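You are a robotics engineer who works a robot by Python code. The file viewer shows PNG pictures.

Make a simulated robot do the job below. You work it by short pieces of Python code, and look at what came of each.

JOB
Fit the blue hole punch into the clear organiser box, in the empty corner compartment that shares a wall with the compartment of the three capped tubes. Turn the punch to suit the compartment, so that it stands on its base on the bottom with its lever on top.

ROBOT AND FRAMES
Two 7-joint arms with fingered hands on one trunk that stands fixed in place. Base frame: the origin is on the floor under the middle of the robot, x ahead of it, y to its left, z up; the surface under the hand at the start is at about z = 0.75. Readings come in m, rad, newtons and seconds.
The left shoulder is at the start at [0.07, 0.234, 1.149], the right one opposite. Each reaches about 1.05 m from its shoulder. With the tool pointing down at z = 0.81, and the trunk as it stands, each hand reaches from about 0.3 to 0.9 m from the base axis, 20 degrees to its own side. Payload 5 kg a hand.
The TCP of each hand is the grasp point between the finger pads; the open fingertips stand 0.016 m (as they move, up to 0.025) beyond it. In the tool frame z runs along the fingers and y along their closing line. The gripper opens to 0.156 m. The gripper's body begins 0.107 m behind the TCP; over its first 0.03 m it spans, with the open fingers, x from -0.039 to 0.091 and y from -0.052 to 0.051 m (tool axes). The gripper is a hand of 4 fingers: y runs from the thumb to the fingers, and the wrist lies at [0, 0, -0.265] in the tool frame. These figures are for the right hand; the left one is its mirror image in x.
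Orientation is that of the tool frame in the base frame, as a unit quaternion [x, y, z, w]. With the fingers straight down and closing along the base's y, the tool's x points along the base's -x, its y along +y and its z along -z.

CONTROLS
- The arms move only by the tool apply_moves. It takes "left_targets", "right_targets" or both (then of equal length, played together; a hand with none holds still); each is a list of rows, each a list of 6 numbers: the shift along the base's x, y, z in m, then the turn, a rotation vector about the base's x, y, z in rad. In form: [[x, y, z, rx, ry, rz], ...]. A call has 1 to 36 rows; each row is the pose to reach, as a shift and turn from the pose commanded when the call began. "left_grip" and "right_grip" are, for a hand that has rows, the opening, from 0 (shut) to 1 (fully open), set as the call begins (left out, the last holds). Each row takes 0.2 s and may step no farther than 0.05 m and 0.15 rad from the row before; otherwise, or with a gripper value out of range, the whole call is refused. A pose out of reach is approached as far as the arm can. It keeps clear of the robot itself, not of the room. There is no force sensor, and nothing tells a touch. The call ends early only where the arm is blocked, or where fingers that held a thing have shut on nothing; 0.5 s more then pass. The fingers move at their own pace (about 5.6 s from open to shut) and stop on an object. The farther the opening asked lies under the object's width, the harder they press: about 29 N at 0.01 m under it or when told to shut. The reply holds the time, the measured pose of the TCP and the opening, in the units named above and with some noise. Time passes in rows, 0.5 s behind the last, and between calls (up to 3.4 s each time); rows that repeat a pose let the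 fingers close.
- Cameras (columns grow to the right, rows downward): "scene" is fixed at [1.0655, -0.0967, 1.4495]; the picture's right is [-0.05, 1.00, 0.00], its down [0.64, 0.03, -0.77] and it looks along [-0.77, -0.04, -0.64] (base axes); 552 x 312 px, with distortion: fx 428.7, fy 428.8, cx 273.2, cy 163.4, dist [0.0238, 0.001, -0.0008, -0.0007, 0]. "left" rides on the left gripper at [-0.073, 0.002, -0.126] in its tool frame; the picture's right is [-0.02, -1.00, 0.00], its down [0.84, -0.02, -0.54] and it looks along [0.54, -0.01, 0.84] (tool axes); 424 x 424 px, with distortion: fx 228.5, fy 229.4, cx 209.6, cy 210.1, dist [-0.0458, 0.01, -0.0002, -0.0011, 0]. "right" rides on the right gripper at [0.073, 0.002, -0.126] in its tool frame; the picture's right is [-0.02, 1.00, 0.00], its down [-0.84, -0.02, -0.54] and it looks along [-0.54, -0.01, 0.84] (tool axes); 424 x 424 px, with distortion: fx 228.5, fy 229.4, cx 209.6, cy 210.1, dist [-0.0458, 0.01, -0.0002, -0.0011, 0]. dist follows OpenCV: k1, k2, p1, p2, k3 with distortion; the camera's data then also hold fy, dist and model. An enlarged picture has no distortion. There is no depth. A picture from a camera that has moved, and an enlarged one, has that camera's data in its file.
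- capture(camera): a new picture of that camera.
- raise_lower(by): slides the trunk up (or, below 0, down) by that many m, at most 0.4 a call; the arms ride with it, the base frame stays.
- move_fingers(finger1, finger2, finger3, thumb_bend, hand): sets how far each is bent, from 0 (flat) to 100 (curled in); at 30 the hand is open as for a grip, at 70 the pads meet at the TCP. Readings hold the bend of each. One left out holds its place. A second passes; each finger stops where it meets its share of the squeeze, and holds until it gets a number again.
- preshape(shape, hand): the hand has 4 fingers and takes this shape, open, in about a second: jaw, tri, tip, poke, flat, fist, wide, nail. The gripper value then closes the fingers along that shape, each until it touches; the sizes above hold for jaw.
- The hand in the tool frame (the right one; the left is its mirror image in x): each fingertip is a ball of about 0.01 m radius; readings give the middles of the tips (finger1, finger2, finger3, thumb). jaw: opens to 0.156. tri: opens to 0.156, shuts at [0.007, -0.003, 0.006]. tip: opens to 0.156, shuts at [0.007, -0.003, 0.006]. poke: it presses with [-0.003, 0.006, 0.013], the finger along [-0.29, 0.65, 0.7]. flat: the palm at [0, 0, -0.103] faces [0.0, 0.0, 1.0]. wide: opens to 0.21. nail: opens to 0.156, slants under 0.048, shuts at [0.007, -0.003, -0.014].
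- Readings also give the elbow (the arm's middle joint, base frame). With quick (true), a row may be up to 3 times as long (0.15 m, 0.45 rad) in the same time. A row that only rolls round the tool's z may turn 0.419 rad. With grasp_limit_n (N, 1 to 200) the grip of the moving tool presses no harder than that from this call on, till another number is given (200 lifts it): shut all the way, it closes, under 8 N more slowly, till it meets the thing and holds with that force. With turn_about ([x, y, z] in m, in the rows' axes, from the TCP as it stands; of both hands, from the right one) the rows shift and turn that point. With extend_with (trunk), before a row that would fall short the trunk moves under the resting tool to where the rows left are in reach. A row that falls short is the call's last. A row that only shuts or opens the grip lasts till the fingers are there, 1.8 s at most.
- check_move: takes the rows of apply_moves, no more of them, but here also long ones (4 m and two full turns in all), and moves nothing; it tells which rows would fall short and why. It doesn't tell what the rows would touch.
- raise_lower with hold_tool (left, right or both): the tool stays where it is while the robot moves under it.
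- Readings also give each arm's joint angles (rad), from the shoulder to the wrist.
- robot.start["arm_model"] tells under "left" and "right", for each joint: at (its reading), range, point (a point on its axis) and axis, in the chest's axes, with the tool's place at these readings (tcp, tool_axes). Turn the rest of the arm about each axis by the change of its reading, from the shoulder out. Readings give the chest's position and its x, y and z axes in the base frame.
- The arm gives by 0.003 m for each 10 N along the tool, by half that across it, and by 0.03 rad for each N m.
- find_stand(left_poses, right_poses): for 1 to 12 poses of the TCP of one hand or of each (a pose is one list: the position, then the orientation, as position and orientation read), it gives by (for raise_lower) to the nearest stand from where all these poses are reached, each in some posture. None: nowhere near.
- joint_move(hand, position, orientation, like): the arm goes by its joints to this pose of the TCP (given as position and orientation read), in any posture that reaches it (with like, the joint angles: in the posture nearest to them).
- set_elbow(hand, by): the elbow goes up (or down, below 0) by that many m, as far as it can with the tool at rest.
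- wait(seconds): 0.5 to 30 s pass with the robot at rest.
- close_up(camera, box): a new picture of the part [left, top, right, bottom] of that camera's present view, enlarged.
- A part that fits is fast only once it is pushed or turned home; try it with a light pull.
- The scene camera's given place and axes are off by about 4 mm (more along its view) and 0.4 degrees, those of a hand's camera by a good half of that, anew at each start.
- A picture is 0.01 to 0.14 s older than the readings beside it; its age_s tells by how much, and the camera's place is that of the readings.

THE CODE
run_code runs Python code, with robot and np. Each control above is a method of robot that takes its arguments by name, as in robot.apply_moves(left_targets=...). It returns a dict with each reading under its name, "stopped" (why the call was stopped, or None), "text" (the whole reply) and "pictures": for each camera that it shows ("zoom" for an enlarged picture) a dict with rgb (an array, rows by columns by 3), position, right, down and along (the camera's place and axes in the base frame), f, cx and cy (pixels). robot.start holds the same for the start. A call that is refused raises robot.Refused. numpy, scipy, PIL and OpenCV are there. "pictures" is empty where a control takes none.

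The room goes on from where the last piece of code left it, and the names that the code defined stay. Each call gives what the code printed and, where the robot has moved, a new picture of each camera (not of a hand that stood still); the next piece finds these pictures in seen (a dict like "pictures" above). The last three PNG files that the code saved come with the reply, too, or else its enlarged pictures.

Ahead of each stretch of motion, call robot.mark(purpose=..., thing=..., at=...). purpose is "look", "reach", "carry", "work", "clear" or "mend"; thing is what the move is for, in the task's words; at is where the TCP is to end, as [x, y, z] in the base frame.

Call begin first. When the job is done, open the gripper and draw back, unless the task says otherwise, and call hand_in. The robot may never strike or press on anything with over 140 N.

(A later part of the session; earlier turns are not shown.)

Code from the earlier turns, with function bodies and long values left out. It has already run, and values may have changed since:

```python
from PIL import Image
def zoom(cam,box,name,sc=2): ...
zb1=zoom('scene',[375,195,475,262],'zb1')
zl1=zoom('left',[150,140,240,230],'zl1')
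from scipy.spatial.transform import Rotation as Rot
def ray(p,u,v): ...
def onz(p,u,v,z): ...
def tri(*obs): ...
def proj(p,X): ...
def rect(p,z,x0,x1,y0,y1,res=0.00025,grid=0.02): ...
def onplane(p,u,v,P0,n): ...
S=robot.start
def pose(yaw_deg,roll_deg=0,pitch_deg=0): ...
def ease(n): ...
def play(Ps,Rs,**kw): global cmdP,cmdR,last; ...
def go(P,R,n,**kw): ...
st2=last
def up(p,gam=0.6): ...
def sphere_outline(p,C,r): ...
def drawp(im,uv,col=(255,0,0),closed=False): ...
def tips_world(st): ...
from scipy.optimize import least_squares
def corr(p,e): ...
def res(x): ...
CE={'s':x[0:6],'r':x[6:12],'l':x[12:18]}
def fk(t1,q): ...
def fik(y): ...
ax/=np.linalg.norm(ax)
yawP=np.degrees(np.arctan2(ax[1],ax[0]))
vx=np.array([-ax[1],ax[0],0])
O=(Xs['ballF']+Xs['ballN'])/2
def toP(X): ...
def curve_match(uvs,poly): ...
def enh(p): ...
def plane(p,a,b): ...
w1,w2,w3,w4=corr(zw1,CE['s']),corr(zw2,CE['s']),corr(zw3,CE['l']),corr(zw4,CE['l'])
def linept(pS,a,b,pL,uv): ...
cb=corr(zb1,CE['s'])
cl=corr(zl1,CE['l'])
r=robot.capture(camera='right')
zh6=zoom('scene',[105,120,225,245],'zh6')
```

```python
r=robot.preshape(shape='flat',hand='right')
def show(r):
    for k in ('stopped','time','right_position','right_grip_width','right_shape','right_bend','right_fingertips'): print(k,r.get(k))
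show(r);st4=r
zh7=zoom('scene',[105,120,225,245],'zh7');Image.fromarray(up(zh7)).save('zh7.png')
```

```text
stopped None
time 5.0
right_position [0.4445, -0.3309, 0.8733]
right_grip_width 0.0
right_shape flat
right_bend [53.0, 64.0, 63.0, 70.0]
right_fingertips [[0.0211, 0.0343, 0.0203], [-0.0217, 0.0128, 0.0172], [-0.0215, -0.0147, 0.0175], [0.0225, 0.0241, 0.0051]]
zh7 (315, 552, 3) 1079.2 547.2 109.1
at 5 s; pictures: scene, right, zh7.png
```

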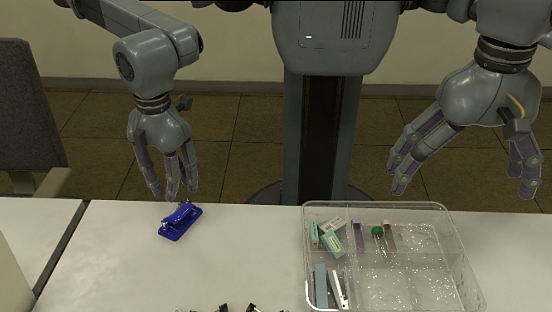

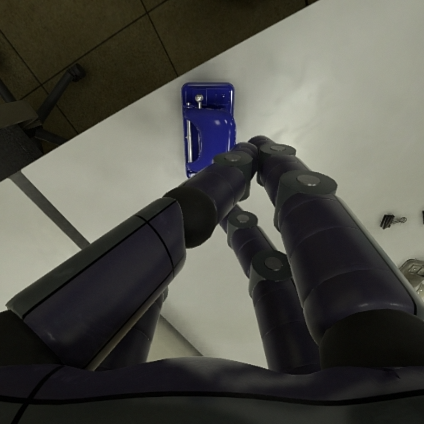

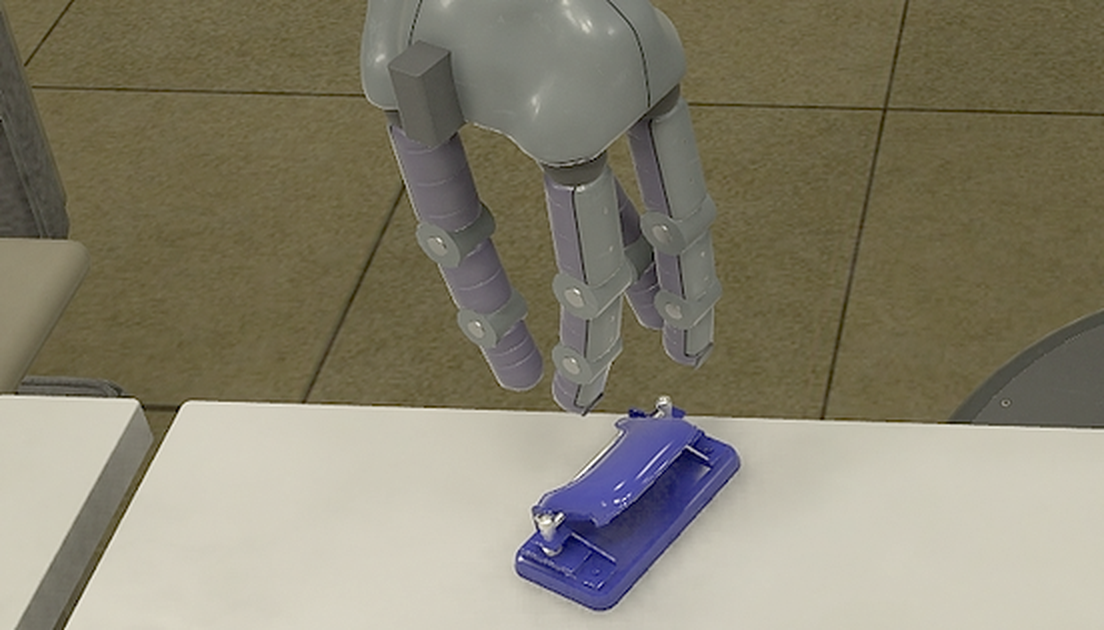

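```python
r=robot.move_fingers(finger1=58,finger2=51,thumb_bend=70,hand='right')
show(r);st5=r
zh8=zoom('scene',[125,135,225,210],'zh8');Image.fromarray(up(zh8)).save('zh8.png')
zr8=zoom('right',[130,130,330,330],'zr8');Image.fromarray(up(zr8)).save('zr8.png')
```

```text
stopped None
time 6.3
right_position [0.4446, -0.3309, 0.8733]
right_grip_width 0.0533
right_shape fingers
right_bend [47.0, 55.0, 64.0, 30.0]
right_fingertips [[0.0218, 0.046, 0.0201], [-0.0215, 0.0344, 0.0149], [-0.022, -0.0112, 0.0174], [0.0222, -0.0222, 0.0162]]
zh8 (315, 552, 3) 1797.5 686.5 119.0
zr8 (424, 424, 3) 474.0 167.6 169.2
at 6 s; pictures: scene, right, zh8.png, zr8.png
```

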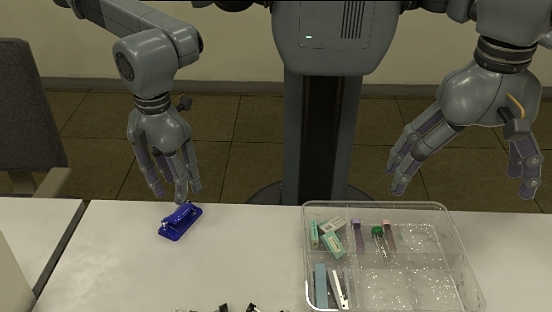

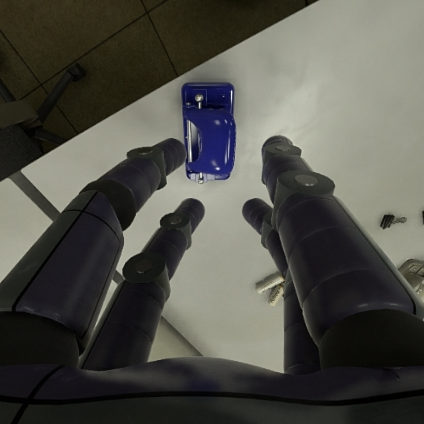

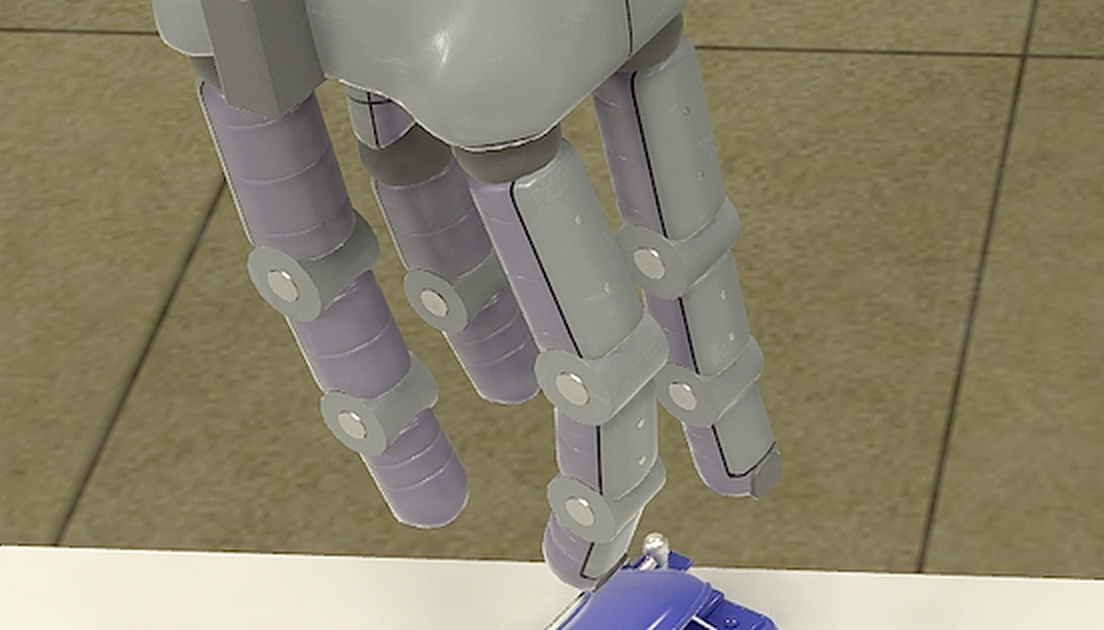

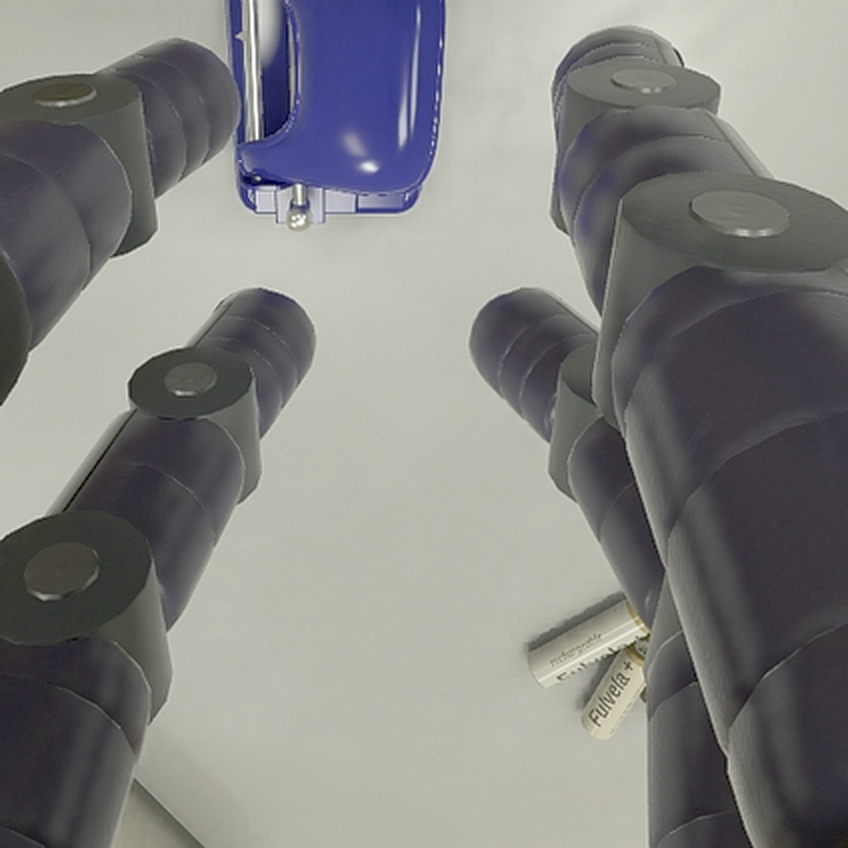

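```python
def fromP(u,v,h):return O+ax*u+vx*v+np.array([0,0,h])
Rg=pose(yawP)
Pg=fromP(0,-0.0125,0.035)-Rg.apply([-0.022,-0.0112,0.0174]);print(Pg)
robot.mark(purpose='reach',thing='blue hole punch',at=[float(v) for v in Pg])
r=go(Pg+[0,0,0.036],Rg,6);st6=r
zh9=zoom('scene',[125,165,225,245],'zh9');Image.fromarray(up(zh9)).save('zh9.png')
zr9=zoom('right',[130,90,300,260],'zr9');Image.fromarray(up(zr9)).save('zr9.png')
```

```text
[ 0.4157 -0.328   0.8024]
stopped None
time 11.4
right_position [0.4161, -0.3278, 0.8367]
right_orientation [0.219, 0.976, 0.0, -0.001]
right_grip_width 0.0546
right_bend [41.0, 51.0, 64.0, 70.0]
right_fingertips [[0.0214, 0.0594, 0.018], [-0.0223, 0.0468, 0.0066], [-0.022, -0.0112, 0.0174], [0.0226, -0.0103, 0.0072]]
right_joint angles [-0.178, 2.56, -0.108, 2.51, 2.096, -0.641, -0.422]
right_elbow [0.1555, -0.4301, 1.4294]
left_position [0.5986, 0.1485, 1.0417]
chest position [0.0002, 0.0, 1.1477]
pos err [ 0.0004  0.0002 -0.0017] rot err [0.0004 0.002  0.0032]
zh9 (315, 552, 3) 1685.8 660.9 -6.3
zr9 (424, 424, 3) 559.6 197.8 299.7
at 11 s; pictures: scene, right, zh9.png, zr9.png
```

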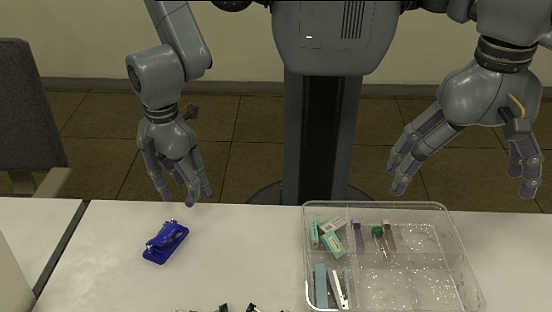

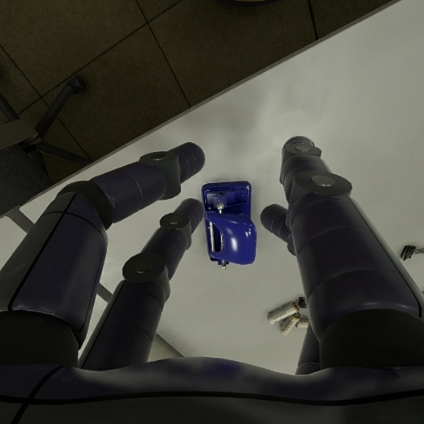

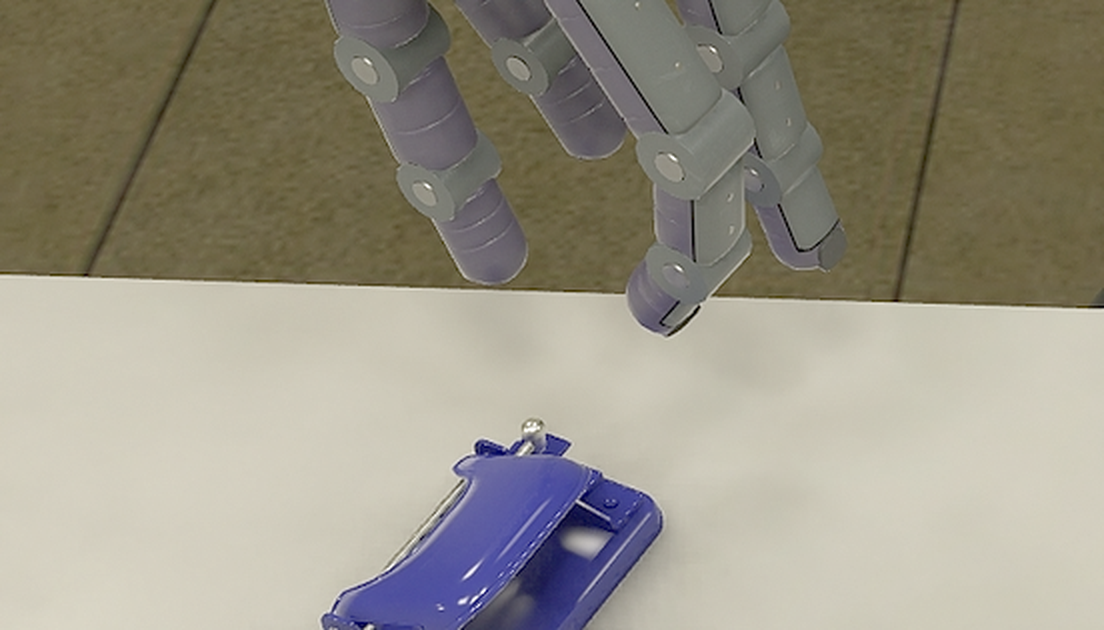

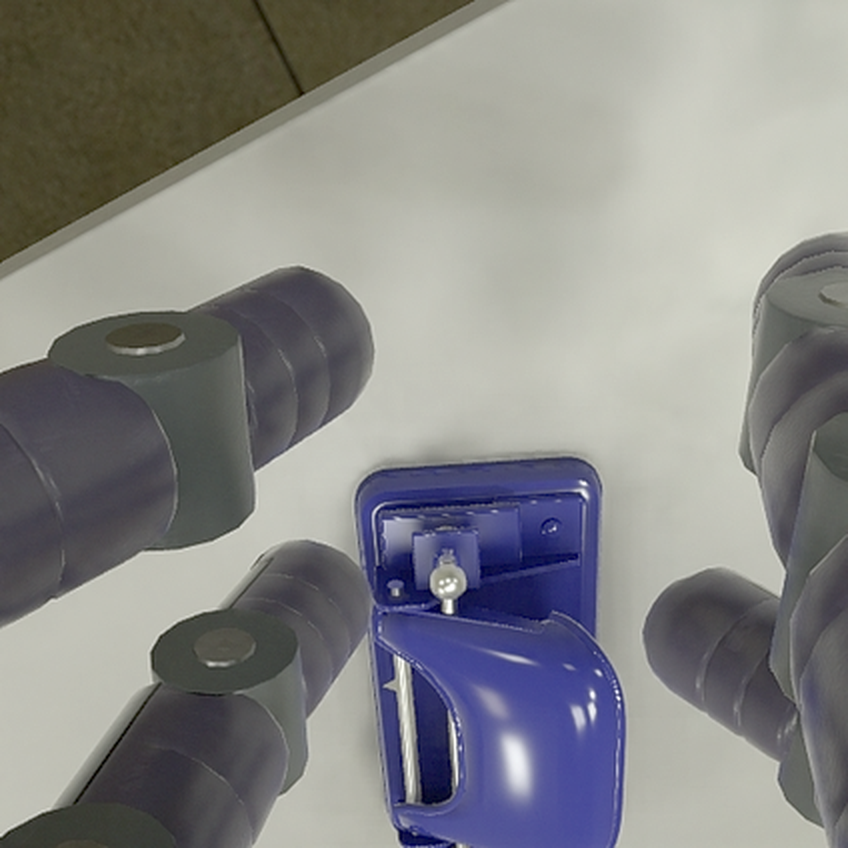

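```python
print(st6['text'])
zp3=zoom('scene',[134,214,198,268],'zp3');Image.fromarray(up(zp3,0.7)).save('zp3.png')
zr10=zoom('right',[180,175,280,275],'zr10');Image.fromarray(up(zr10)).save('zr10.png')
zr11=zoom('right',[250,230,424,350],'zr11');Image.fromarray(up(zr11)).save('zr11.png')
AM=S['arm_model']['right']
def afk(q,chest=np.array([0.0006,-0.0005,1.1497]),AM=AM):
    R=np.eye(3);t=np.zeros(3);pts=[]
    for i in range(7):
        a=np.array(AM['axis'][i]);a=a/np.linalg.norm(a);p=np.array(AM['point'][i]);pts.append(R@p+t+chest)
        Ri=Rot.from_rotvec(a*(q[i]-AM['at'][i])).as_matrix()
        t=t+R@(p-Ri@p);R=R@Ri
    return R@np.array(AM['tcp'])+t+chest,R@np.array(AM['tool_axes']).T,np.array(pts)
for st in (st2,st6):
    P,R,pts=afk(st['right_joint angles']);print(P,st['right_position'],Rot.from_matrix(R).as_quat(),pts[3])
```

```text
time: 11.4
left_position: [0.5986, 0.1485, 1.0417]
left_orientation: [0.0, 1.0, 0.0, 0.0]
left_grip_width: 0.1561
left_shape: jaw
left_bend: [30.0, 30.0, 30.0, 30.0]
left_fingertips: [[-0.022, 0.088, 0.0058], [0.0223, 0.088, 0.0059], [0.0219, -0.0876, 0.0063], [-0.0224, -0.0882, 0.0068]]
left_joint angles: [1.449, 0.723, -1.049, 1.559, -1.679, 2.009, -0.782]
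left_elbow: [0.3544, 0.4429, 1.1309]
right_position: [0.4161, -0.3278, 0.8367]
right_orientation: [0.219, 0.976, 0.0, -0.001]
right_grip_width: 0.0546
right_shape: fingers
right_bend: [41.0, 51.0, 64.0, 70.0]
right_fingertips: [[0.0214, 0.0594, 0.018], [-0.0223, 0.0468, 0.0066], [-0.022, -0.0112, 0.0174], [0.0226, -0.0103, 0.0072]]
right_joint angles: [-0.178, 2.56, -0.108, 2.51, 2.096, -0.641, -0.422]
right_elbow: [0.1555, -0.4301, 1.4294]
right joints allow a turn about the tool's z of: [0.0, 0.0]
trunk travel left (down, up): [-0.535, 0.405]
chest position: [0.0002, 0.0, 1.1477]
chest axes: [[1.0, 0.0, -0.0002], [0.0, 1.0, -0.0006], [0.0002, 0.0006, 1.0]]
zp3 (315, 552, 3) 2501.6 899.6 -294.8
zr10 (424, 424, 3) 961.5 124.9 148.7
zr11 (424, 424, 3) 524.3 -93.0 21.3
[ 0.4451 -0.3303  0.8742] [0.4444, -0.3308, 0.8732] [ 0.21    0.9777 -0.0003  0.0007] [ 0.0942 -0.5861  1.1549]
[ 0.417  -0.3292  0.8371] [0.4161, -0.3278, 0.8367] [ 0.2189  0.9758  0.0007 -0.0016] [ 0.1542 -0.43    1.4311]
at 11 s; pictures: zp3.png, zr10.png, zr11.png
```

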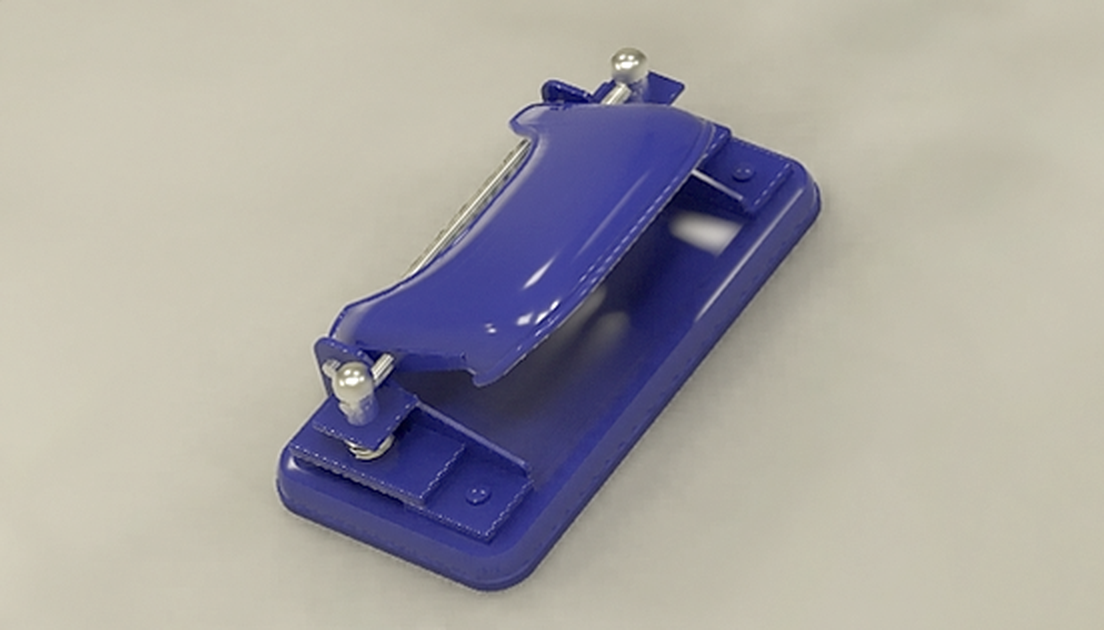

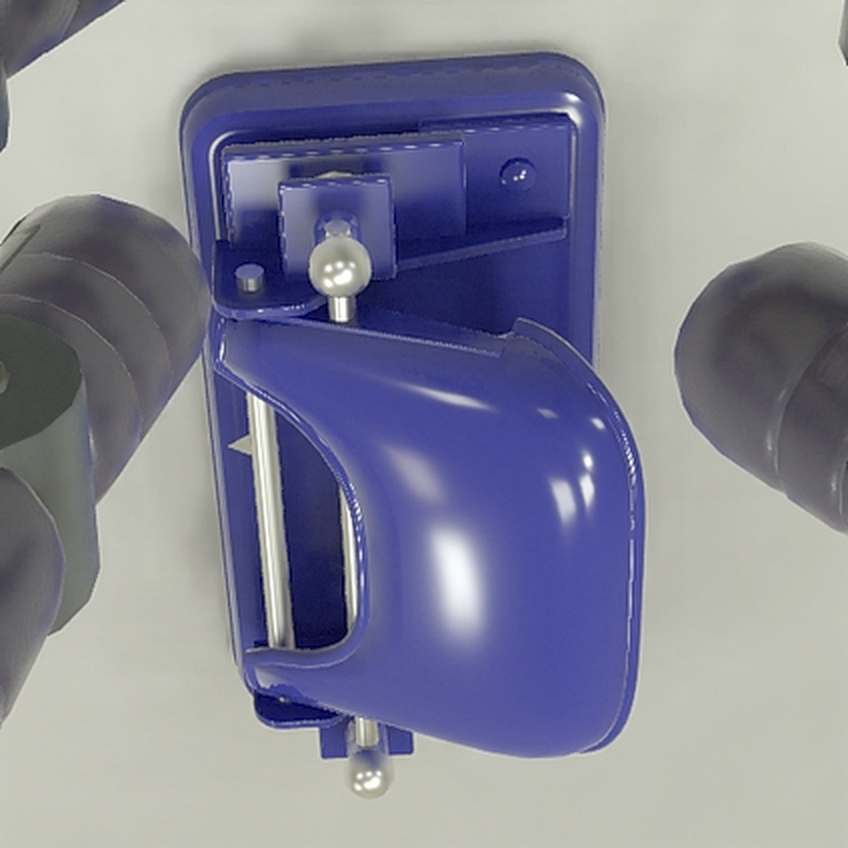

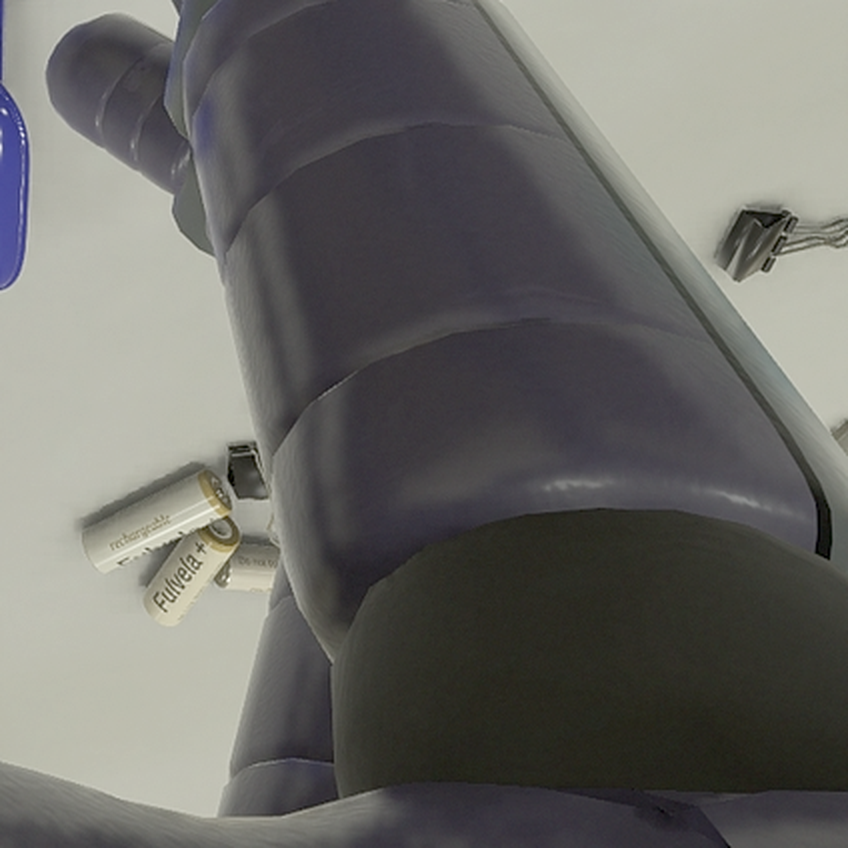

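```python
c3=corr(zp3,CE['s']);c10=corr(zr10,CE['r'])
N={}
for nm,a,b,h in [('ballN',(628,66),(340,266),0.0305),('ballF',(352,382),(369,773),0.0305),('rivN',(742,172),(517,175),0.012),('plateN',(795,166),(571,120),0.011),('topplN',(684,86),(390,177),0.022),('topplF',(370,447),(413,755),0.022)]:
    X,e=tri((c3,*a),(c10,*b));N[nm]=X;print(nm,X,e,onz(c3,*a,0.75+h),onz(c10,*b,0.75+h))
a2=N['ballF']-N['ballN']+N['topplF']-N['topplN'];a2[2]=0;a2/=np.linalg.norm(a2);print(np.degrees(np.arctan2(a2[1],a2[0])),np.linalg.norm(N['ballF']-N['ballN']))
print('battery now',onz(corr(zr11,CE['r']),214,492,0.757),'before',onz(corr(zr8,CE['r']),641,617,0.757))
lo,hi=np.array(AM['range']).T
def aik(P,R,q0,ez,chest=np.array([0.0006,-0.0005,1.1497])):
    def f(q):
        p,r,pts=afk(q,chest);return np.r_[p-P,0.3*Rot.from_matrix(r@R.as_matrix().T).as_rotvec(),0.3*(pts[3][2]-ez)]
    s=least_squares(f,q0);return s.x,s.cost,afk(s.x,chest)[2][3]
for nm,P,yw in [('grasp',[0.475,-0.345,0.802],-23),('mid',[0.52,-0.15,0.87],-10),('above',[0.46,0.165,0.875],2),('in',[0.46,0.165,0.804],2)]:
    print(nm);q=np.array(st2['right_joint angles'])
    for ez in (1.10,1.15,1.2,1.25,1.3,1.35,1.4,1.43):
        q2,c,el=aik(np.array(P),pose(yw),q,ez)
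        if c<1e-9:q=q2;print(ez,q,'margin',np.minimum(q-lo,hi-q).min().round(2),el)
```

```text
ballN [ 0.4601 -0.3378  0.7808] [0.0002, 0.0002] [ 0.4598 -0.3382  0.7805] [ 0.4602 -0.3377  0.7805]
ballF [ 0.5342 -0.368   0.781 ] [0.0002, 0.0002] [ 0.5338 -0.3685  0.7805] [ 0.5346 -0.3679  0.7805]
rivN [ 0.4685 -0.3176  0.7626] [0.0004, 0.0004] [ 0.468  -0.3182  0.762 ] [ 0.4687 -0.3174  0.762 ]
plateN [ 0.4653 -0.309   0.761 ] [0.0001, 0.0001] [ 0.4652 -0.3092  0.761 ] [ 0.4652 -0.3089  0.761 ]
topplN [ 0.4568 -0.3296  0.7722] [0.0002, 0.0002] [ 0.4566 -0.3299  0.772 ] [ 0.4568 -0.3294  0.772 ]
topplF [ 0.5416 -0.3643  0.773 ] [0.0004, 0.0004] [ 0.5407 -0.3651  0.772 ] [ 0.5425 -0.3643  0.772 ]
-22.186689100402127 0.0800479425279005
battery now [ 0.685 -0.316  0.757] before [ 0.6855 -0.3167  0.757 ]
grasp
1.1 [ 0.2148  1.4446 -0.4214  2.3326  1.3401 -1.5097 -0.3607] margin 0.18 [ 0.112 -0.581  1.1  ]
1.15 [ 1.9581  1.5116 -2.1958  2.3348  1.4206 -1.384  -0.339 ] margin 0.18 [ 0.1215 -0.5832  1.15  ]
1.2 [ 2.6531  1.3796 -2.9223  2.3361  1.5018 -1.2553 -0.326 ] margin -0.36 [ 0.1333 -0.5777  1.2   ]
1.25 [ 2.7473  1.2248 -3.0494  2.3364  1.5888 -1.1208 -0.3227] margin -0.48 [ 0.1474 -0.5636  1.25  ]
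1.3 [ 2.7681  1.0559 -3.1062  2.3353  1.6899 -0.9768 -0.3329] margin -0.54 [ 0.1644 -0.5393  1.3   ]
1.35 [ 2.7628  0.8631 -3.1423  2.3316  1.8235 -0.8168 -0.3679] margin -0.58 [ 0.1853 -0.501   1.35  ]
1.4 [ 2.7362  0.6162 -3.1692  2.3191  2.0518 -0.6269 -0.4718] margin -0.6 [ 0.2134 -0.4378  1.4   ]
1.43 [ 2.695   0.3766 -3.183   2.2865  2.3977 -0.4816 -0.693 ] margin -0.62 [ 0.2409 -0.3645  1.43  ]
mid
1.1 [ 1.3056  0.9975 -1.3438  2.2422  1.4605 -1.6616 -0.1728] margin 0.27 [ 0.2823 -0.5119  1.1   ]
1.15 [ 1.5786  1.0124 -1.6183  2.2431  1.5486 -1.5364 -0.1652] margin 0.27 [ 0.2844 -0.5147  1.15  ]
1.2 [ 1.8464  0.9849 -1.8876  2.2427  1.637  -1.4106 -0.1677] margin 0.27 [ 0.2852 -0.5096  1.2   ]
1.25 [ 2.0813  0.918  -2.124   2.2411  1.7312 -1.2821 -0.1814] margin 0.27 [ 0.2844 -0.4962  1.25  ]
1.3 [ 2.2739  0.8154 -2.3178  2.2375  1.8388 -1.1485 -0.2098] margin 0.25 [ 0.282  -0.4733  1.3   ]
1.35 [ 2.4291  0.6767 -2.4737  2.2306  1.9741 -1.0061 -0.2622] margin 0.09 [ 0.2773 -0.4382  1.35  ]
1.4 [ 2.5579  0.4877 -2.6031  2.2155  2.1735 -0.8489 -0.3654] margin -0.04 [ 0.2693 -0.3838  1.4   ]
1.43 [ 2.6299  0.3247 -2.6767  2.1946  2.3769 -0.7427 -0.4925] margin -0.11 [ 0.2613 -0.3321  1.43  ]
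above
1.1 [ 1.4204  0.1824 -1.4844  1.9036  1.4496 -1.6743  0.1029] margin 0.33 [ 0.4184 -0.2656  1.1   ]
1.15 [ 1.5735  0.1886 -1.5958  1.9048  1.5653 -1.5469  0.1107] margin 0.46 [ 0.4218 -0.2676  1.15  ]
1.2 [ 1.7264  0.1751 -1.7068  1.9038  1.6815 -1.4191  0.1042] margin 0.58 [ 0.4186 -0.2632  1.2   ]
1.25 [ 1.8815  0.141  -1.8175  1.9002  1.807  -1.2887  0.0815] margin 0.54 [ 0.4084 -0.2518  1.25  ]
1.3 [ 2.0427  0.0822 -1.9284  1.8926  1.9546 -1.1529  0.0362] margin 0.48 [ 0.3898 -0.2322  1.3   ]
1.35 [ 2.2193 -0.0121 -2.0425  1.8773  2.1523 -1.0079 -0.0502] margin 0.39 [ 0.3592 -0.2005  1.35  ]
1.4 [ 2.4503 -0.1885 -2.1763  1.8357  2.5101 -0.8462 -0.2563] margin 0.21 [ 0.3016 -0.1416  1.4   ]
in
1.1 [ 1.4362  0.1843 -1.6545  1.8815  1.4114 -1.509   0.1021] margin 0.5 [ 0.4184 -0.2662  1.1   ]
1.15 [ 1.5894  0.1653 -1.768   1.8835  1.5282 -1.3806  0.1148] margin 0.57 [ 0.4224 -0.2601  1.15  ]
1.2 [ 1.7416  0.1259 -1.8786  1.8831  1.6499 -1.2488  0.1124] margin 0.53 [ 0.4195 -0.2471  1.2   ]
1.25 [ 1.8961  0.0634 -1.9867  1.8797  1.788  -1.1108  0.0907] margin 0.46 [ 0.4088 -0.2263  1.25  ]
1.3 [ 2.0598 -0.0301 -2.0939  1.8708  1.9643 -0.9622  0.0366] margin 0.37 [ 0.3874 -0.195   1.3   ]
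1.35 [ 2.2543 -0.1817 -2.2066  1.8464  2.2482 -0.7949 -0.0976] margin 0.22 [ 0.347  -0.1445  1.35  ]
at 11 s; pictures: none, as the robot has not moved
```

```python
ax=a2;vx=np.array([-ax[1],ax[0],0]);yawP=np.degrees(np.arctan2(ax[1],ax[0]));O=(N['ballF']+N['ballN'])/2;O[2]=0.75
Rg=pose(yawP,-3);Pg=fromP(0,-0.0125,0.035)-Rg.apply([-0.022,-0.0112,0.0174]);print(O,Pg)
qn=np.array(st6['right_joint angles'])
for dz in (0.10,0.15):
    ch=np.array([0.0006,-0.0005,1.1497+dz]);print('dz',dz)
    for nm,P,R in [('pre',Pg+[0,0,0.085],Rg),('grasp',Pg,Rg),('mid',[0.50,-0.2,0.87],pose(-15,-3)),('above',[0.46,0.165,0.875],pose(2,-3)),('in',[0.46,0.165,0.804],pose(2,-3))]:
        print(nm);q=np.array([0.3,1.2,-0.5,2.2,1.4,-1.5,-0.3])
        for de in (-0.2,-0.15,-0.1,-0.05):
            q2,c,el=aik(np.array(P),R,q,ch[2]+de,ch)
            if c<1e-9:
                q=q2;s=''
                if nm=='pre':
                    pp=np.array([afk(qn+(q-qn)*t,ch)[0] for t in np.linspace(0,1,30)]);s=(pp.min(0),pp.max(0))
                print(de,q.round(2),'margin',np.minimum(q-lo,hi-q).min().round(2),el.round(2),s)
print('partition',[onz(corr(S['pictures']['right'],CE['r']),*uv,0.75) for uv in [(107,121),(158,321),(80,0)]])
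```

```text
[ 0.4972 -0.3529  0.75  ] [ 0.4766 -0.345   0.8018]
dz 0.1
pre
-0.2 [ 0.01  0.98 -0.17  2.29  1.   -1.9  -0.49] margin 0.11 [ 0.11 -0.52  1.05] (array([ 0.417 , -0.355 ,  0.8868]), array([ 0.4777, -0.3292,  0.9371]))
-0.15 [ 0.06  1.15 -0.24  2.3   1.11 -1.77 -0.43] margin 0.21 [ 0.11 -0.55  1.1 ] (array([ 0.417 , -0.3579,  0.8868]), array([ 0.4766, -0.3292,  0.9372]))
-0.1 [ 0.17  1.3  -0.39  2.31  1.21 -1.65 -0.38] margin 0.21 [ 0.12 -0.57  1.15] (array([ 0.417 , -0.3679,  0.8868]), array([ 0.4766, -0.3292,  0.9389]))
-0.05 [ 0.55  1.43 -0.8   2.31  1.3  -1.52 -0.34] margin 0.2 [ 0.13 -0.58  1.2 ] (array([ 0.417 , -0.3968,  0.8868]), array([ 0.4766, -0.3292,  0.9469]))
grasp
-0.2 [-0.04  1.   -0.31  2.2   0.89 -1.7  -0.51] margin 0.31 [ 0.09 -0.52  1.05] 
-0.15 [ 0.06  1.16 -0.45  2.21  1.   -1.58 -0.43] margin 0.31 [ 0.11 -0.55  1.1 ] 
-0.1 [ 0.3   1.31 -0.73  2.21  1.09 -1.45 -0.36] margin 0.3 [ 0.13 -0.57  1.15] 
-0.05 [ 0.94  1.4  -1.41  2.22  1.18 -1.32 -0.31] margin 0.29 [ 0.15 -0.57  1.2 ] 
mid
-0.2 [ 0.5   0.88 -0.78  2.24  0.99 -1.86 -0.29] margin 0.15 [ 0.21 -0.49  1.05] 
-0.15 [ 0.71  1.   -1.    2.25  1.11 -1.74 -0.22] margin 0.27 [ 0.22 -0.52  1.1 ] 
-0.1 [ 0.98  1.08 -1.28  2.25  1.21 -1.61 -0.17] margin 0.26 [ 0.24 -0.53  1.15] 
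-0.05 [ 1.31  1.11 -1.61  2.26  1.29 -1.49 -0.13] margin 0.25 [ 0.25 -0.53  1.2 ] 
above
-0.2 [ 0.95  0.09 -1.35  1.8   0.98 -1.88 -0.04] margin 0.13 [ 0.36 -0.23  1.05] 
-0.15 [ 1.12  0.13 -1.48  1.81  1.15 -1.75  0.03] margin 0.26 [ 0.39 -0.25  1.1 ] 
-0.1 [ 1.29  0.14 -1.6   1.82  1.28 -1.62  0.08] margin 0.39 [ 0.41 -0.25  1.15] 
-0.05 [ 1.44  0.14 -1.72  1.83  1.41 -1.49  0.11] margin 0.51 [ 0.42 -0.25  1.2 ] 
in
-0.2 [ 0.96  0.12 -1.49  1.73  0.97 -1.71 -0.04] margin 0.3 [ 0.36 -0.24  1.05] 
-0.15 [ 1.14  0.13 -1.64  1.75  1.13 -1.58  0.03] margin 0.42 [ 0.39 -0.25  1.1 ] 
-0.1 [ 1.3   0.12 -1.77  1.75  1.27 -1.45  0.08] margin 0.52 [ 0.41 -0.24  1.15] 
-0.05 [ 1.46  0.09 -1.89  1.76  1.4  -1.32  0.11] margin 0.49 [ 0.42 -0.23  1.2 ] 
dz 0.15
pre
-0.2 [-0.03  0.99 -0.24  2.24  0.93 -1.78 -0.51] margin 0.23 [ 0.1  -0.52  1.1 ] (array([ 0.417 , -0.3633,  0.8868]), array([ 0.4782, -0.3292,  0.9871]))
-0.15 [ 0.04  1.16 -0.35  2.25  1.04 -1.66 -0.43] margin 0.26 [ 0.11 -0.55  1.15] (array([ 0.417 , -0.3701,  0.8868]), array([ 0.4766, -0.3292,  0.9871]))
-0.1 [ 0.22  1.31 -0.57  2.26  1.14 -1.53 -0.37] margin 0.26 [ 0.12 -0.57  1.2 ] (array([ 0.417 , -0.3864,  0.8868]), array([ 0.4766, -0.3292,  0.9882]))
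-0.05 [ 0.76  1.42 -1.15  2.26  1.22 -1.41 -0.33] margin 0.25 [ 0.14 -0.58  1.25] (array([ 0.417 , -0.4221,  0.8868]), array([ 0.4766, -0.3292,  0.9972]))
grasp
-0.2 [-0.03  1.01 -0.42  2.12  0.84 -1.58 -0.51] margin 0.39 [ 0.09 -0.52  1.1 ] 
-0.15 [ 0.13  1.17 -0.62  2.13  0.95 -1.46 -0.42] margin 0.38 [ 0.12 -0.55  1.15] 
-0.1 [ 0.47  1.3  -1.02  2.14  1.05 -1.33 -0.34] margin 0.37 [ 0.14 -0.56  1.2 ] 
-0.05 [ 1.15  1.35 -1.74  2.15  1.13 -1.2  -0.28] margin 0.37 [ 0.17 -0.57  1.25] 
mid
-0.2 [ 0.49  0.9  -0.88  2.18  0.93 -1.75 -0.3 ] margin 0.26 [ 0.2  -0.49  1.1 ] 
-0.15 [ 0.72  1.01 -1.12  2.19  1.04 -1.62 -0.22] margin 0.32 [ 0.22 -0.52  1.15] 
-0.1 [ 1.02  1.07 -1.43  2.2   1.14 -1.5  -0.17] margin 0.31 [ 0.24 -0.53  1.2 ] 
-0.05 [ 1.35  1.07 -1.77  2.21  1.23 -1.37 -0.12] margin 0.31 [ 0.26 -0.53  1.25] 
above
-0.2 [ 0.96  0.11 -1.45  1.76  0.97 -1.76 -0.04] margin 0.25 [ 0.36 -0.24  1.1 ] 
-0.15 [ 1.13  0.14 -1.59  1.77  1.13 -1.63  0.03] margin 0.38 [ 0.39 -0.25  1.15] 
-0.1 [ 1.3   0.13 -1.72  1.78  1.27 -1.5   0.08] margin 0.5 [ 0.41 -0.25  1.2 ] 
-0.05 [ 1.45  0.1  -1.84  1.78  1.4  -1.37  0.11] margin 0.51 [ 0.42 -0.24  1.25] 
in
-0.2 [ 0.97  0.12 -1.59  1.66  0.97 -1.59 -0.04] margin 0.41 [ 0.36 -0.24  1.1 ] 
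-0.15 [ 1.15  0.11 -1.74  1.68  1.12 -1.46  0.03] margin 0.51 [ 0.39 -0.24  1.15] 
-0.1 [ 1.31  0.08 -1.89  1.69  1.27 -1.33  0.08] margin 0.48 [ 0.41 -0.23  1.2 ] 
-0.05 [ 1.47  0.03 -2.02  1.69  1.41 -1.19  0.12] margin 0.43 [ 0.42 -0.21  1.25] 
partition [array([ 0.6322, -0.5544,  0.75  ]), array([ 1.1939, -0.5523,  0.75  ]), array([ 0.4818, -0.5523,  0.75  ])]
at 11 s; pictures: none, as the robot has not moved
```

```python
Ppre=Pg+[0,0,0.078]
robot.mark(purpose='mend',thing='blue hole punch',at=[float(v) for v in Ppre])
r=robot.raise_lower(by=0.12);show(r)
ch=np.array(r['chest position'])
ql,c,el=aik(Ppre,Rg,np.array([0.05,1.15,-0.3,2.27,1.08,-1.72,-0.43]),ch[2]-0.15,ch);print(ql,c)
r=robot.joint_move(hand='right',position=[float(v) for v in Ppre],orientation=[float(v) for v in Rg.as_quat()],like=[float(v) for v in ql])
print(r['text']);st7=r
cmdP=Ppre.copy();cmdR=Rg
print('err',np.array(r['right_position'])-cmdP,(Rot.from_quat(r['right_orientation'])*cmdR.inv()).as_rotvec())
```

```text
stopped None
time 13.3
right_position [0.416, -0.3283, 0.956]
right_grip_width 0.0546
right_shape fingers
right_bend [41.0, 51.0, 64.0, 70.0]
right_fingertips [[0.0214, 0.0594, 0.018], [-0.0223, 0.0468, 0.0066], [-0.022, -0.0112, 0.0174], [0.0226, -0.0103, 0.0072]]
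[ 0.0427  1.1525 -0.2996  2.2753  1.072  -1.7074 -0.4301] 8.787541462579779e-19
time: 18.2
left_position: [0.598, 0.1472, 1.1624]
left_orientation: [0.0, 1.0, 0.0, 0.0]
left_grip_width: 0.1561
left_shape: jaw
left_bend: [30.0, 30.0, 30.0, 30.0]
left_fingertips: [[-0.022, 0.088, 0.0058], [0.0223, 0.088, 0.0059], [0.0219, -0.0876, 0.0063], [-0.0224, -0.0882, 0.0068]]
left_joint angles: [1.449, 0.719, -1.047, 1.555, -1.679, 2.011, -0.784]
left_elbow: [0.352, 0.4445, 1.2535]
right_position: [0.4766, -0.3459, 0.8804]
right_orientation: [0.191, 0.981, -0.027, -0.004]
right_grip_width: 0.0546
right_shape: fingers
right_bend: [41.0, 51.0, 64.0, 70.0]
right_fingertips: [[0.0214, 0.0594, 0.018], [-0.0223, 0.0468, 0.0066], [-0.022, -0.0112, 0.0174], [0.0226, -0.0103, 0.0072]]
right_joint angles: [0.044, 1.166, -0.302, 2.281, 1.077, -1.7, -0.428]
right_elbow: [0.1068, -0.5532, 1.124]
trunk travel left (down, up): [-0.655, 0.285]
chest position: [0.0008, 0.0002, 1.2682]
chest axes: [[1.0, 0.0, -0.0002], [0.0, 1.0, 0.0001], [0.0002, -0.0001, 1.0]]
err [-0.     -0.0009  0.0006] [-0.003  -0.0015  0.0027]
at 18 s; pictures: scene, right, left
```

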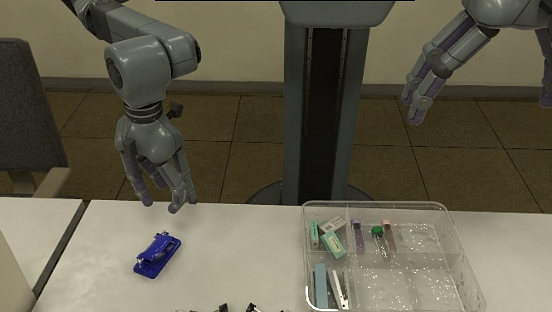

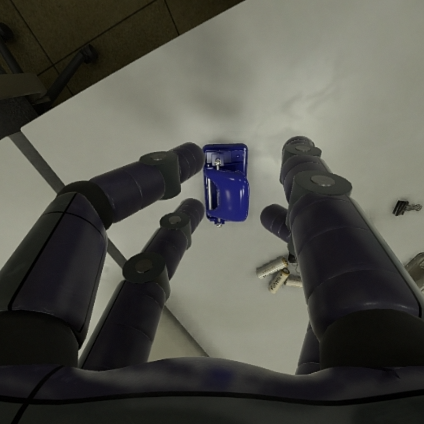

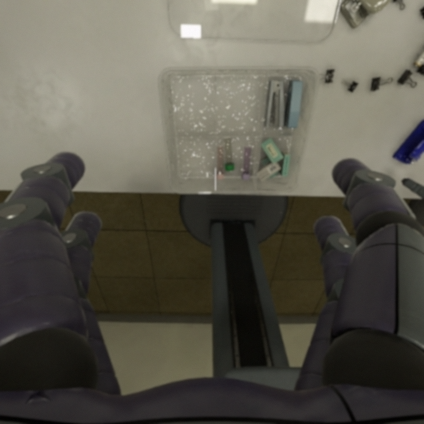

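```python
zp4=zoom('scene',[125,226,189,282],'zp4');Image.fromarray(up(zp4,0.7)).save('zp4.png')
zr12=zoom('right',[180,138,275,233],'zr12');Image.fromarray(up(zr12)).save('zr12.png')
zl5=zoom('left',[364,110,424,170],'zl5');Image.fromarray(up(zl5,0.7)).save('zl5.png')
```

```text
zp4 (315, 552, 3) 2412.6 927.6 -351.4
zr12 (424, 424, 3) 1012.3 131.4 321.7
zl5 (424, 424, 3) 1467.7 -1015.4 677.0
at 18 s; pictures: zp4.png, zr12.png, zl5.png
```

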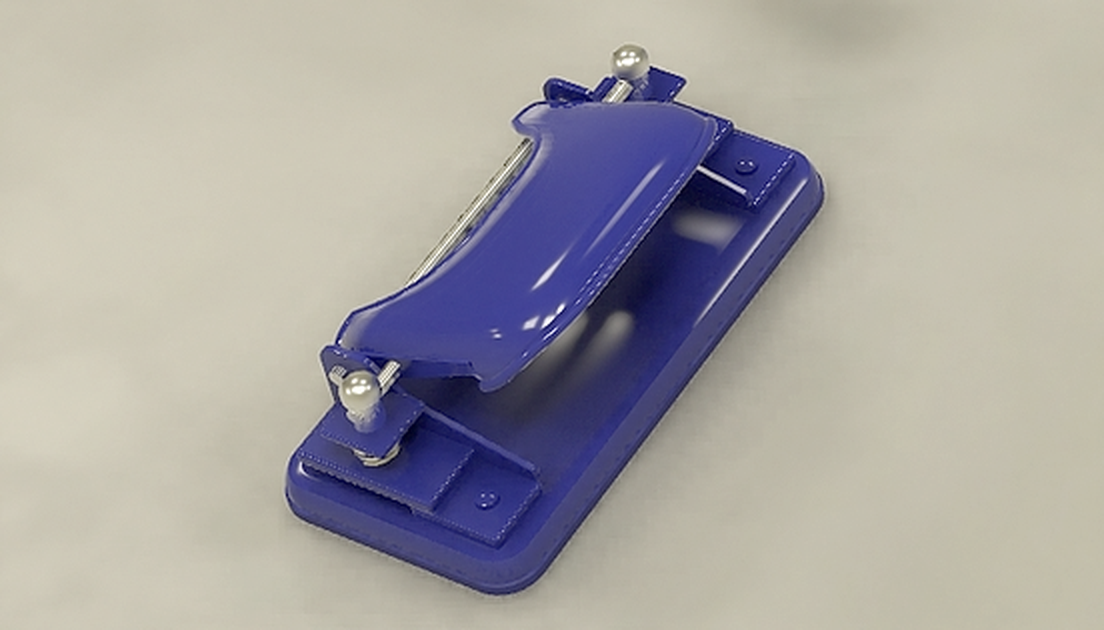

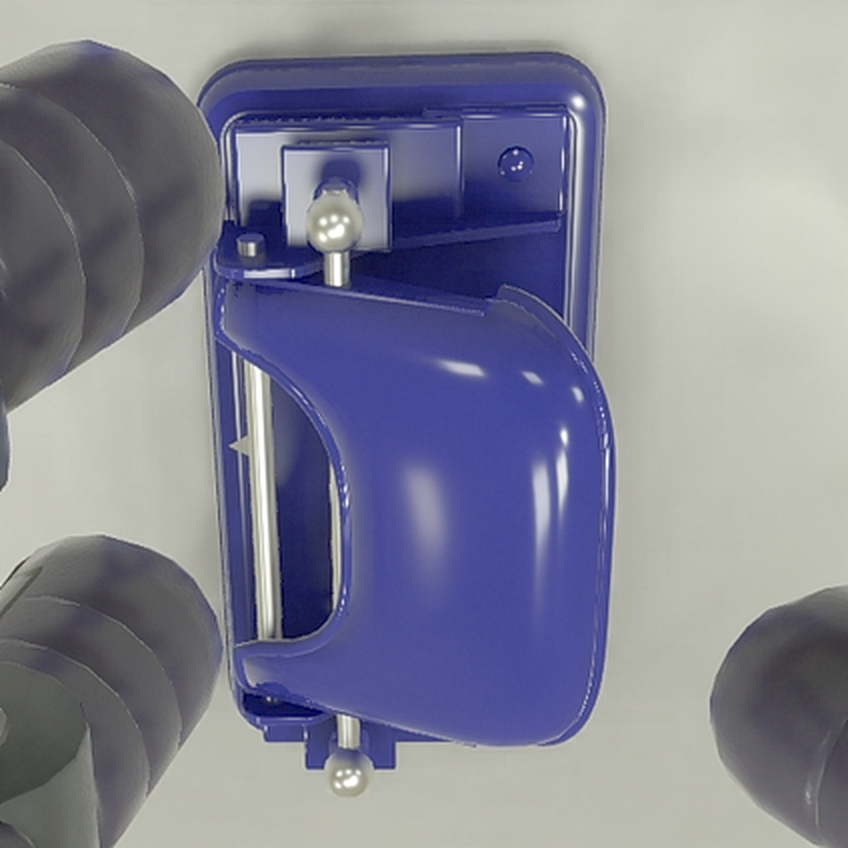

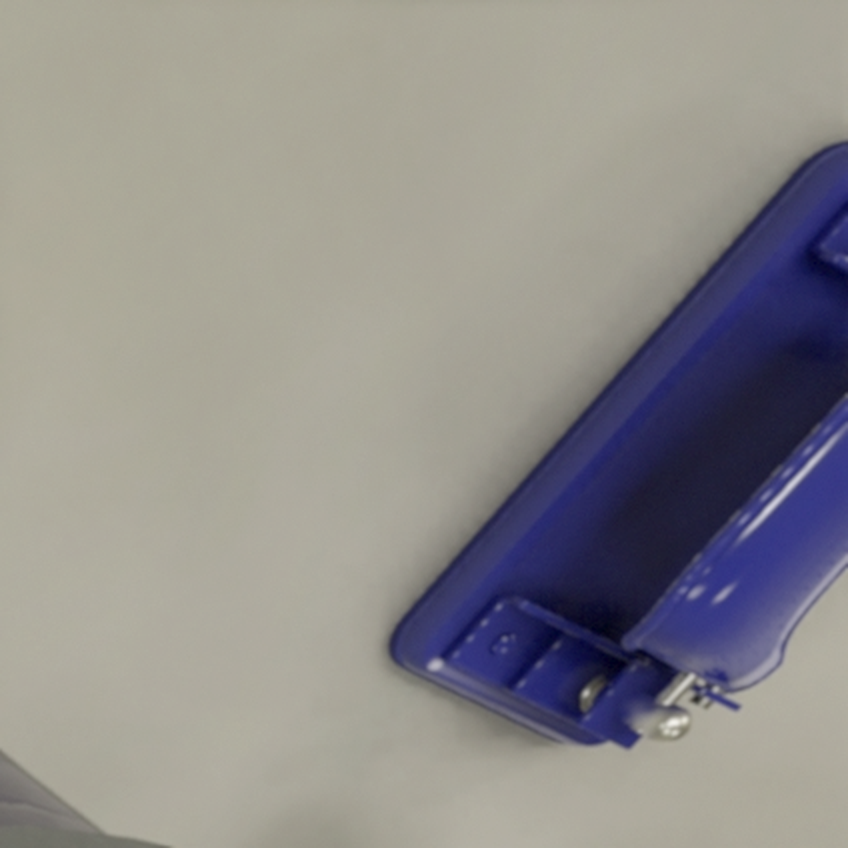

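```python
c4=corr(zp4,CE['s']);c12=corr(zr12,CE['r'])
N={}
for nm,a,b,h in [('ballN',(630,62),(334,223),0.0305),('ballF',(360,391),(349,773),0.0305),('rivN',(746,165),(516,164),0.012),('plateN',(797,156),(567,107),0.011),('topplN',(687,80),(389,146),0.022),('topplF',(385,454),(396,768),0.022)]:
    X,e=tri((c4,*a),(c12,*b));N[nm]=X;print(nm,X,e,onz(c4,*a,0.75+h),onz(c12,*b,0.75+h))
a2=N['ballF']-N['ballN']+N['topplF']-N['topplN'];a2[2]=0;a2/=np.linalg.norm(a2);print(np.degrees(np.arctan2(a2[1],a2[0])),np.linalg.norm(N['ballF']-N['ballN']))
print('left sees ballN',onz(corr(zl5,CE['l']),671,724,0.7805))
ax=a2;vx=np.array([-ax[1],ax[0],0]);yawP=np.degrees(np.arctan2(ax[1],ax[0]));Oold=O.copy();O=(N['ballF']+N['ballN'])/2;O[2]=0.75;print(O,O-Oold)
r=robot.wait(seconds=1.0);show(r)
zp5=zoom('scene',[125,226,189,282],'zp5');Image.fromarray(up(zp5,0.7)).save('zp5.png')
def bluec(p):
    im=p['rgb'].astype(int);m=(im[...,2]-im[...,0]>15);ys,xs=np.nonzero(m);return xs.mean(),ys.mean(),m.sum()
print(bluec(zp4),bluec(zp5))
```

```text
ballN [ 0.4927 -0.3477  0.7802] [0.0006, 0.0006] [ 0.493  -0.3481  0.7805] [ 0.4925 -0.3471  0.7805]
ballF [ 0.5677 -0.3759  0.7799] [0.0006, 0.0006] [ 0.5681 -0.3762  0.7805] [ 0.5671 -0.375   0.7805]
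rivN [ 0.5006 -0.3271  0.7618] [0.0007, 0.0007] [ 0.5008 -0.3278  0.762 ] [ 0.5003 -0.3264  0.762 ]
plateN [ 0.4966 -0.3189  0.7602] [0.0006, 0.0006] [ 0.4974 -0.3192  0.761 ] [ 0.4962 -0.3183  0.761 ]
topplN [ 0.4892 -0.3394  0.7717] [0.0005, 0.0005] [ 0.4895 -0.3398  0.772 ] [ 0.489  -0.3389  0.772 ]
topplF [ 0.5747 -0.3713  0.7719] [0.0004, 0.0004] [ 0.5747 -0.3718  0.772 ] [ 0.5745 -0.3709  0.772 ]
-20.53267857708489 0.08015415604853669
left sees ballN [ 0.4952 -0.3478  0.7805]
[ 0.5302 -0.3618  0.75  ] [ 0.0331 -0.0088  0.    ]
stopped None
time 19.2
right_position [0.4769, -0.3459, 0.8803]
right_grip_width 0.0546
right_shape fingers
right_bend [41.0, 51.0, 64.0, 70.0]
right_fingertips [[0.0214, 0.0594, 0.018], [-0.0223, 0.0468, 0.0066], [-0.022, -0.0112, 0.0174], [0.0226, -0.0103, 0.0072]]
zp5 (315, 552, 3) 2412.6 927.6 -351.4
(np.float64(274.9291278577477), np.float64(165.8309624611911), np.int64(35430)) (np.float64(274.91444877662883), np.float64(165.84421088320053), np.int64(35394))
at 19 s; pictures: scene, zp5.png
```

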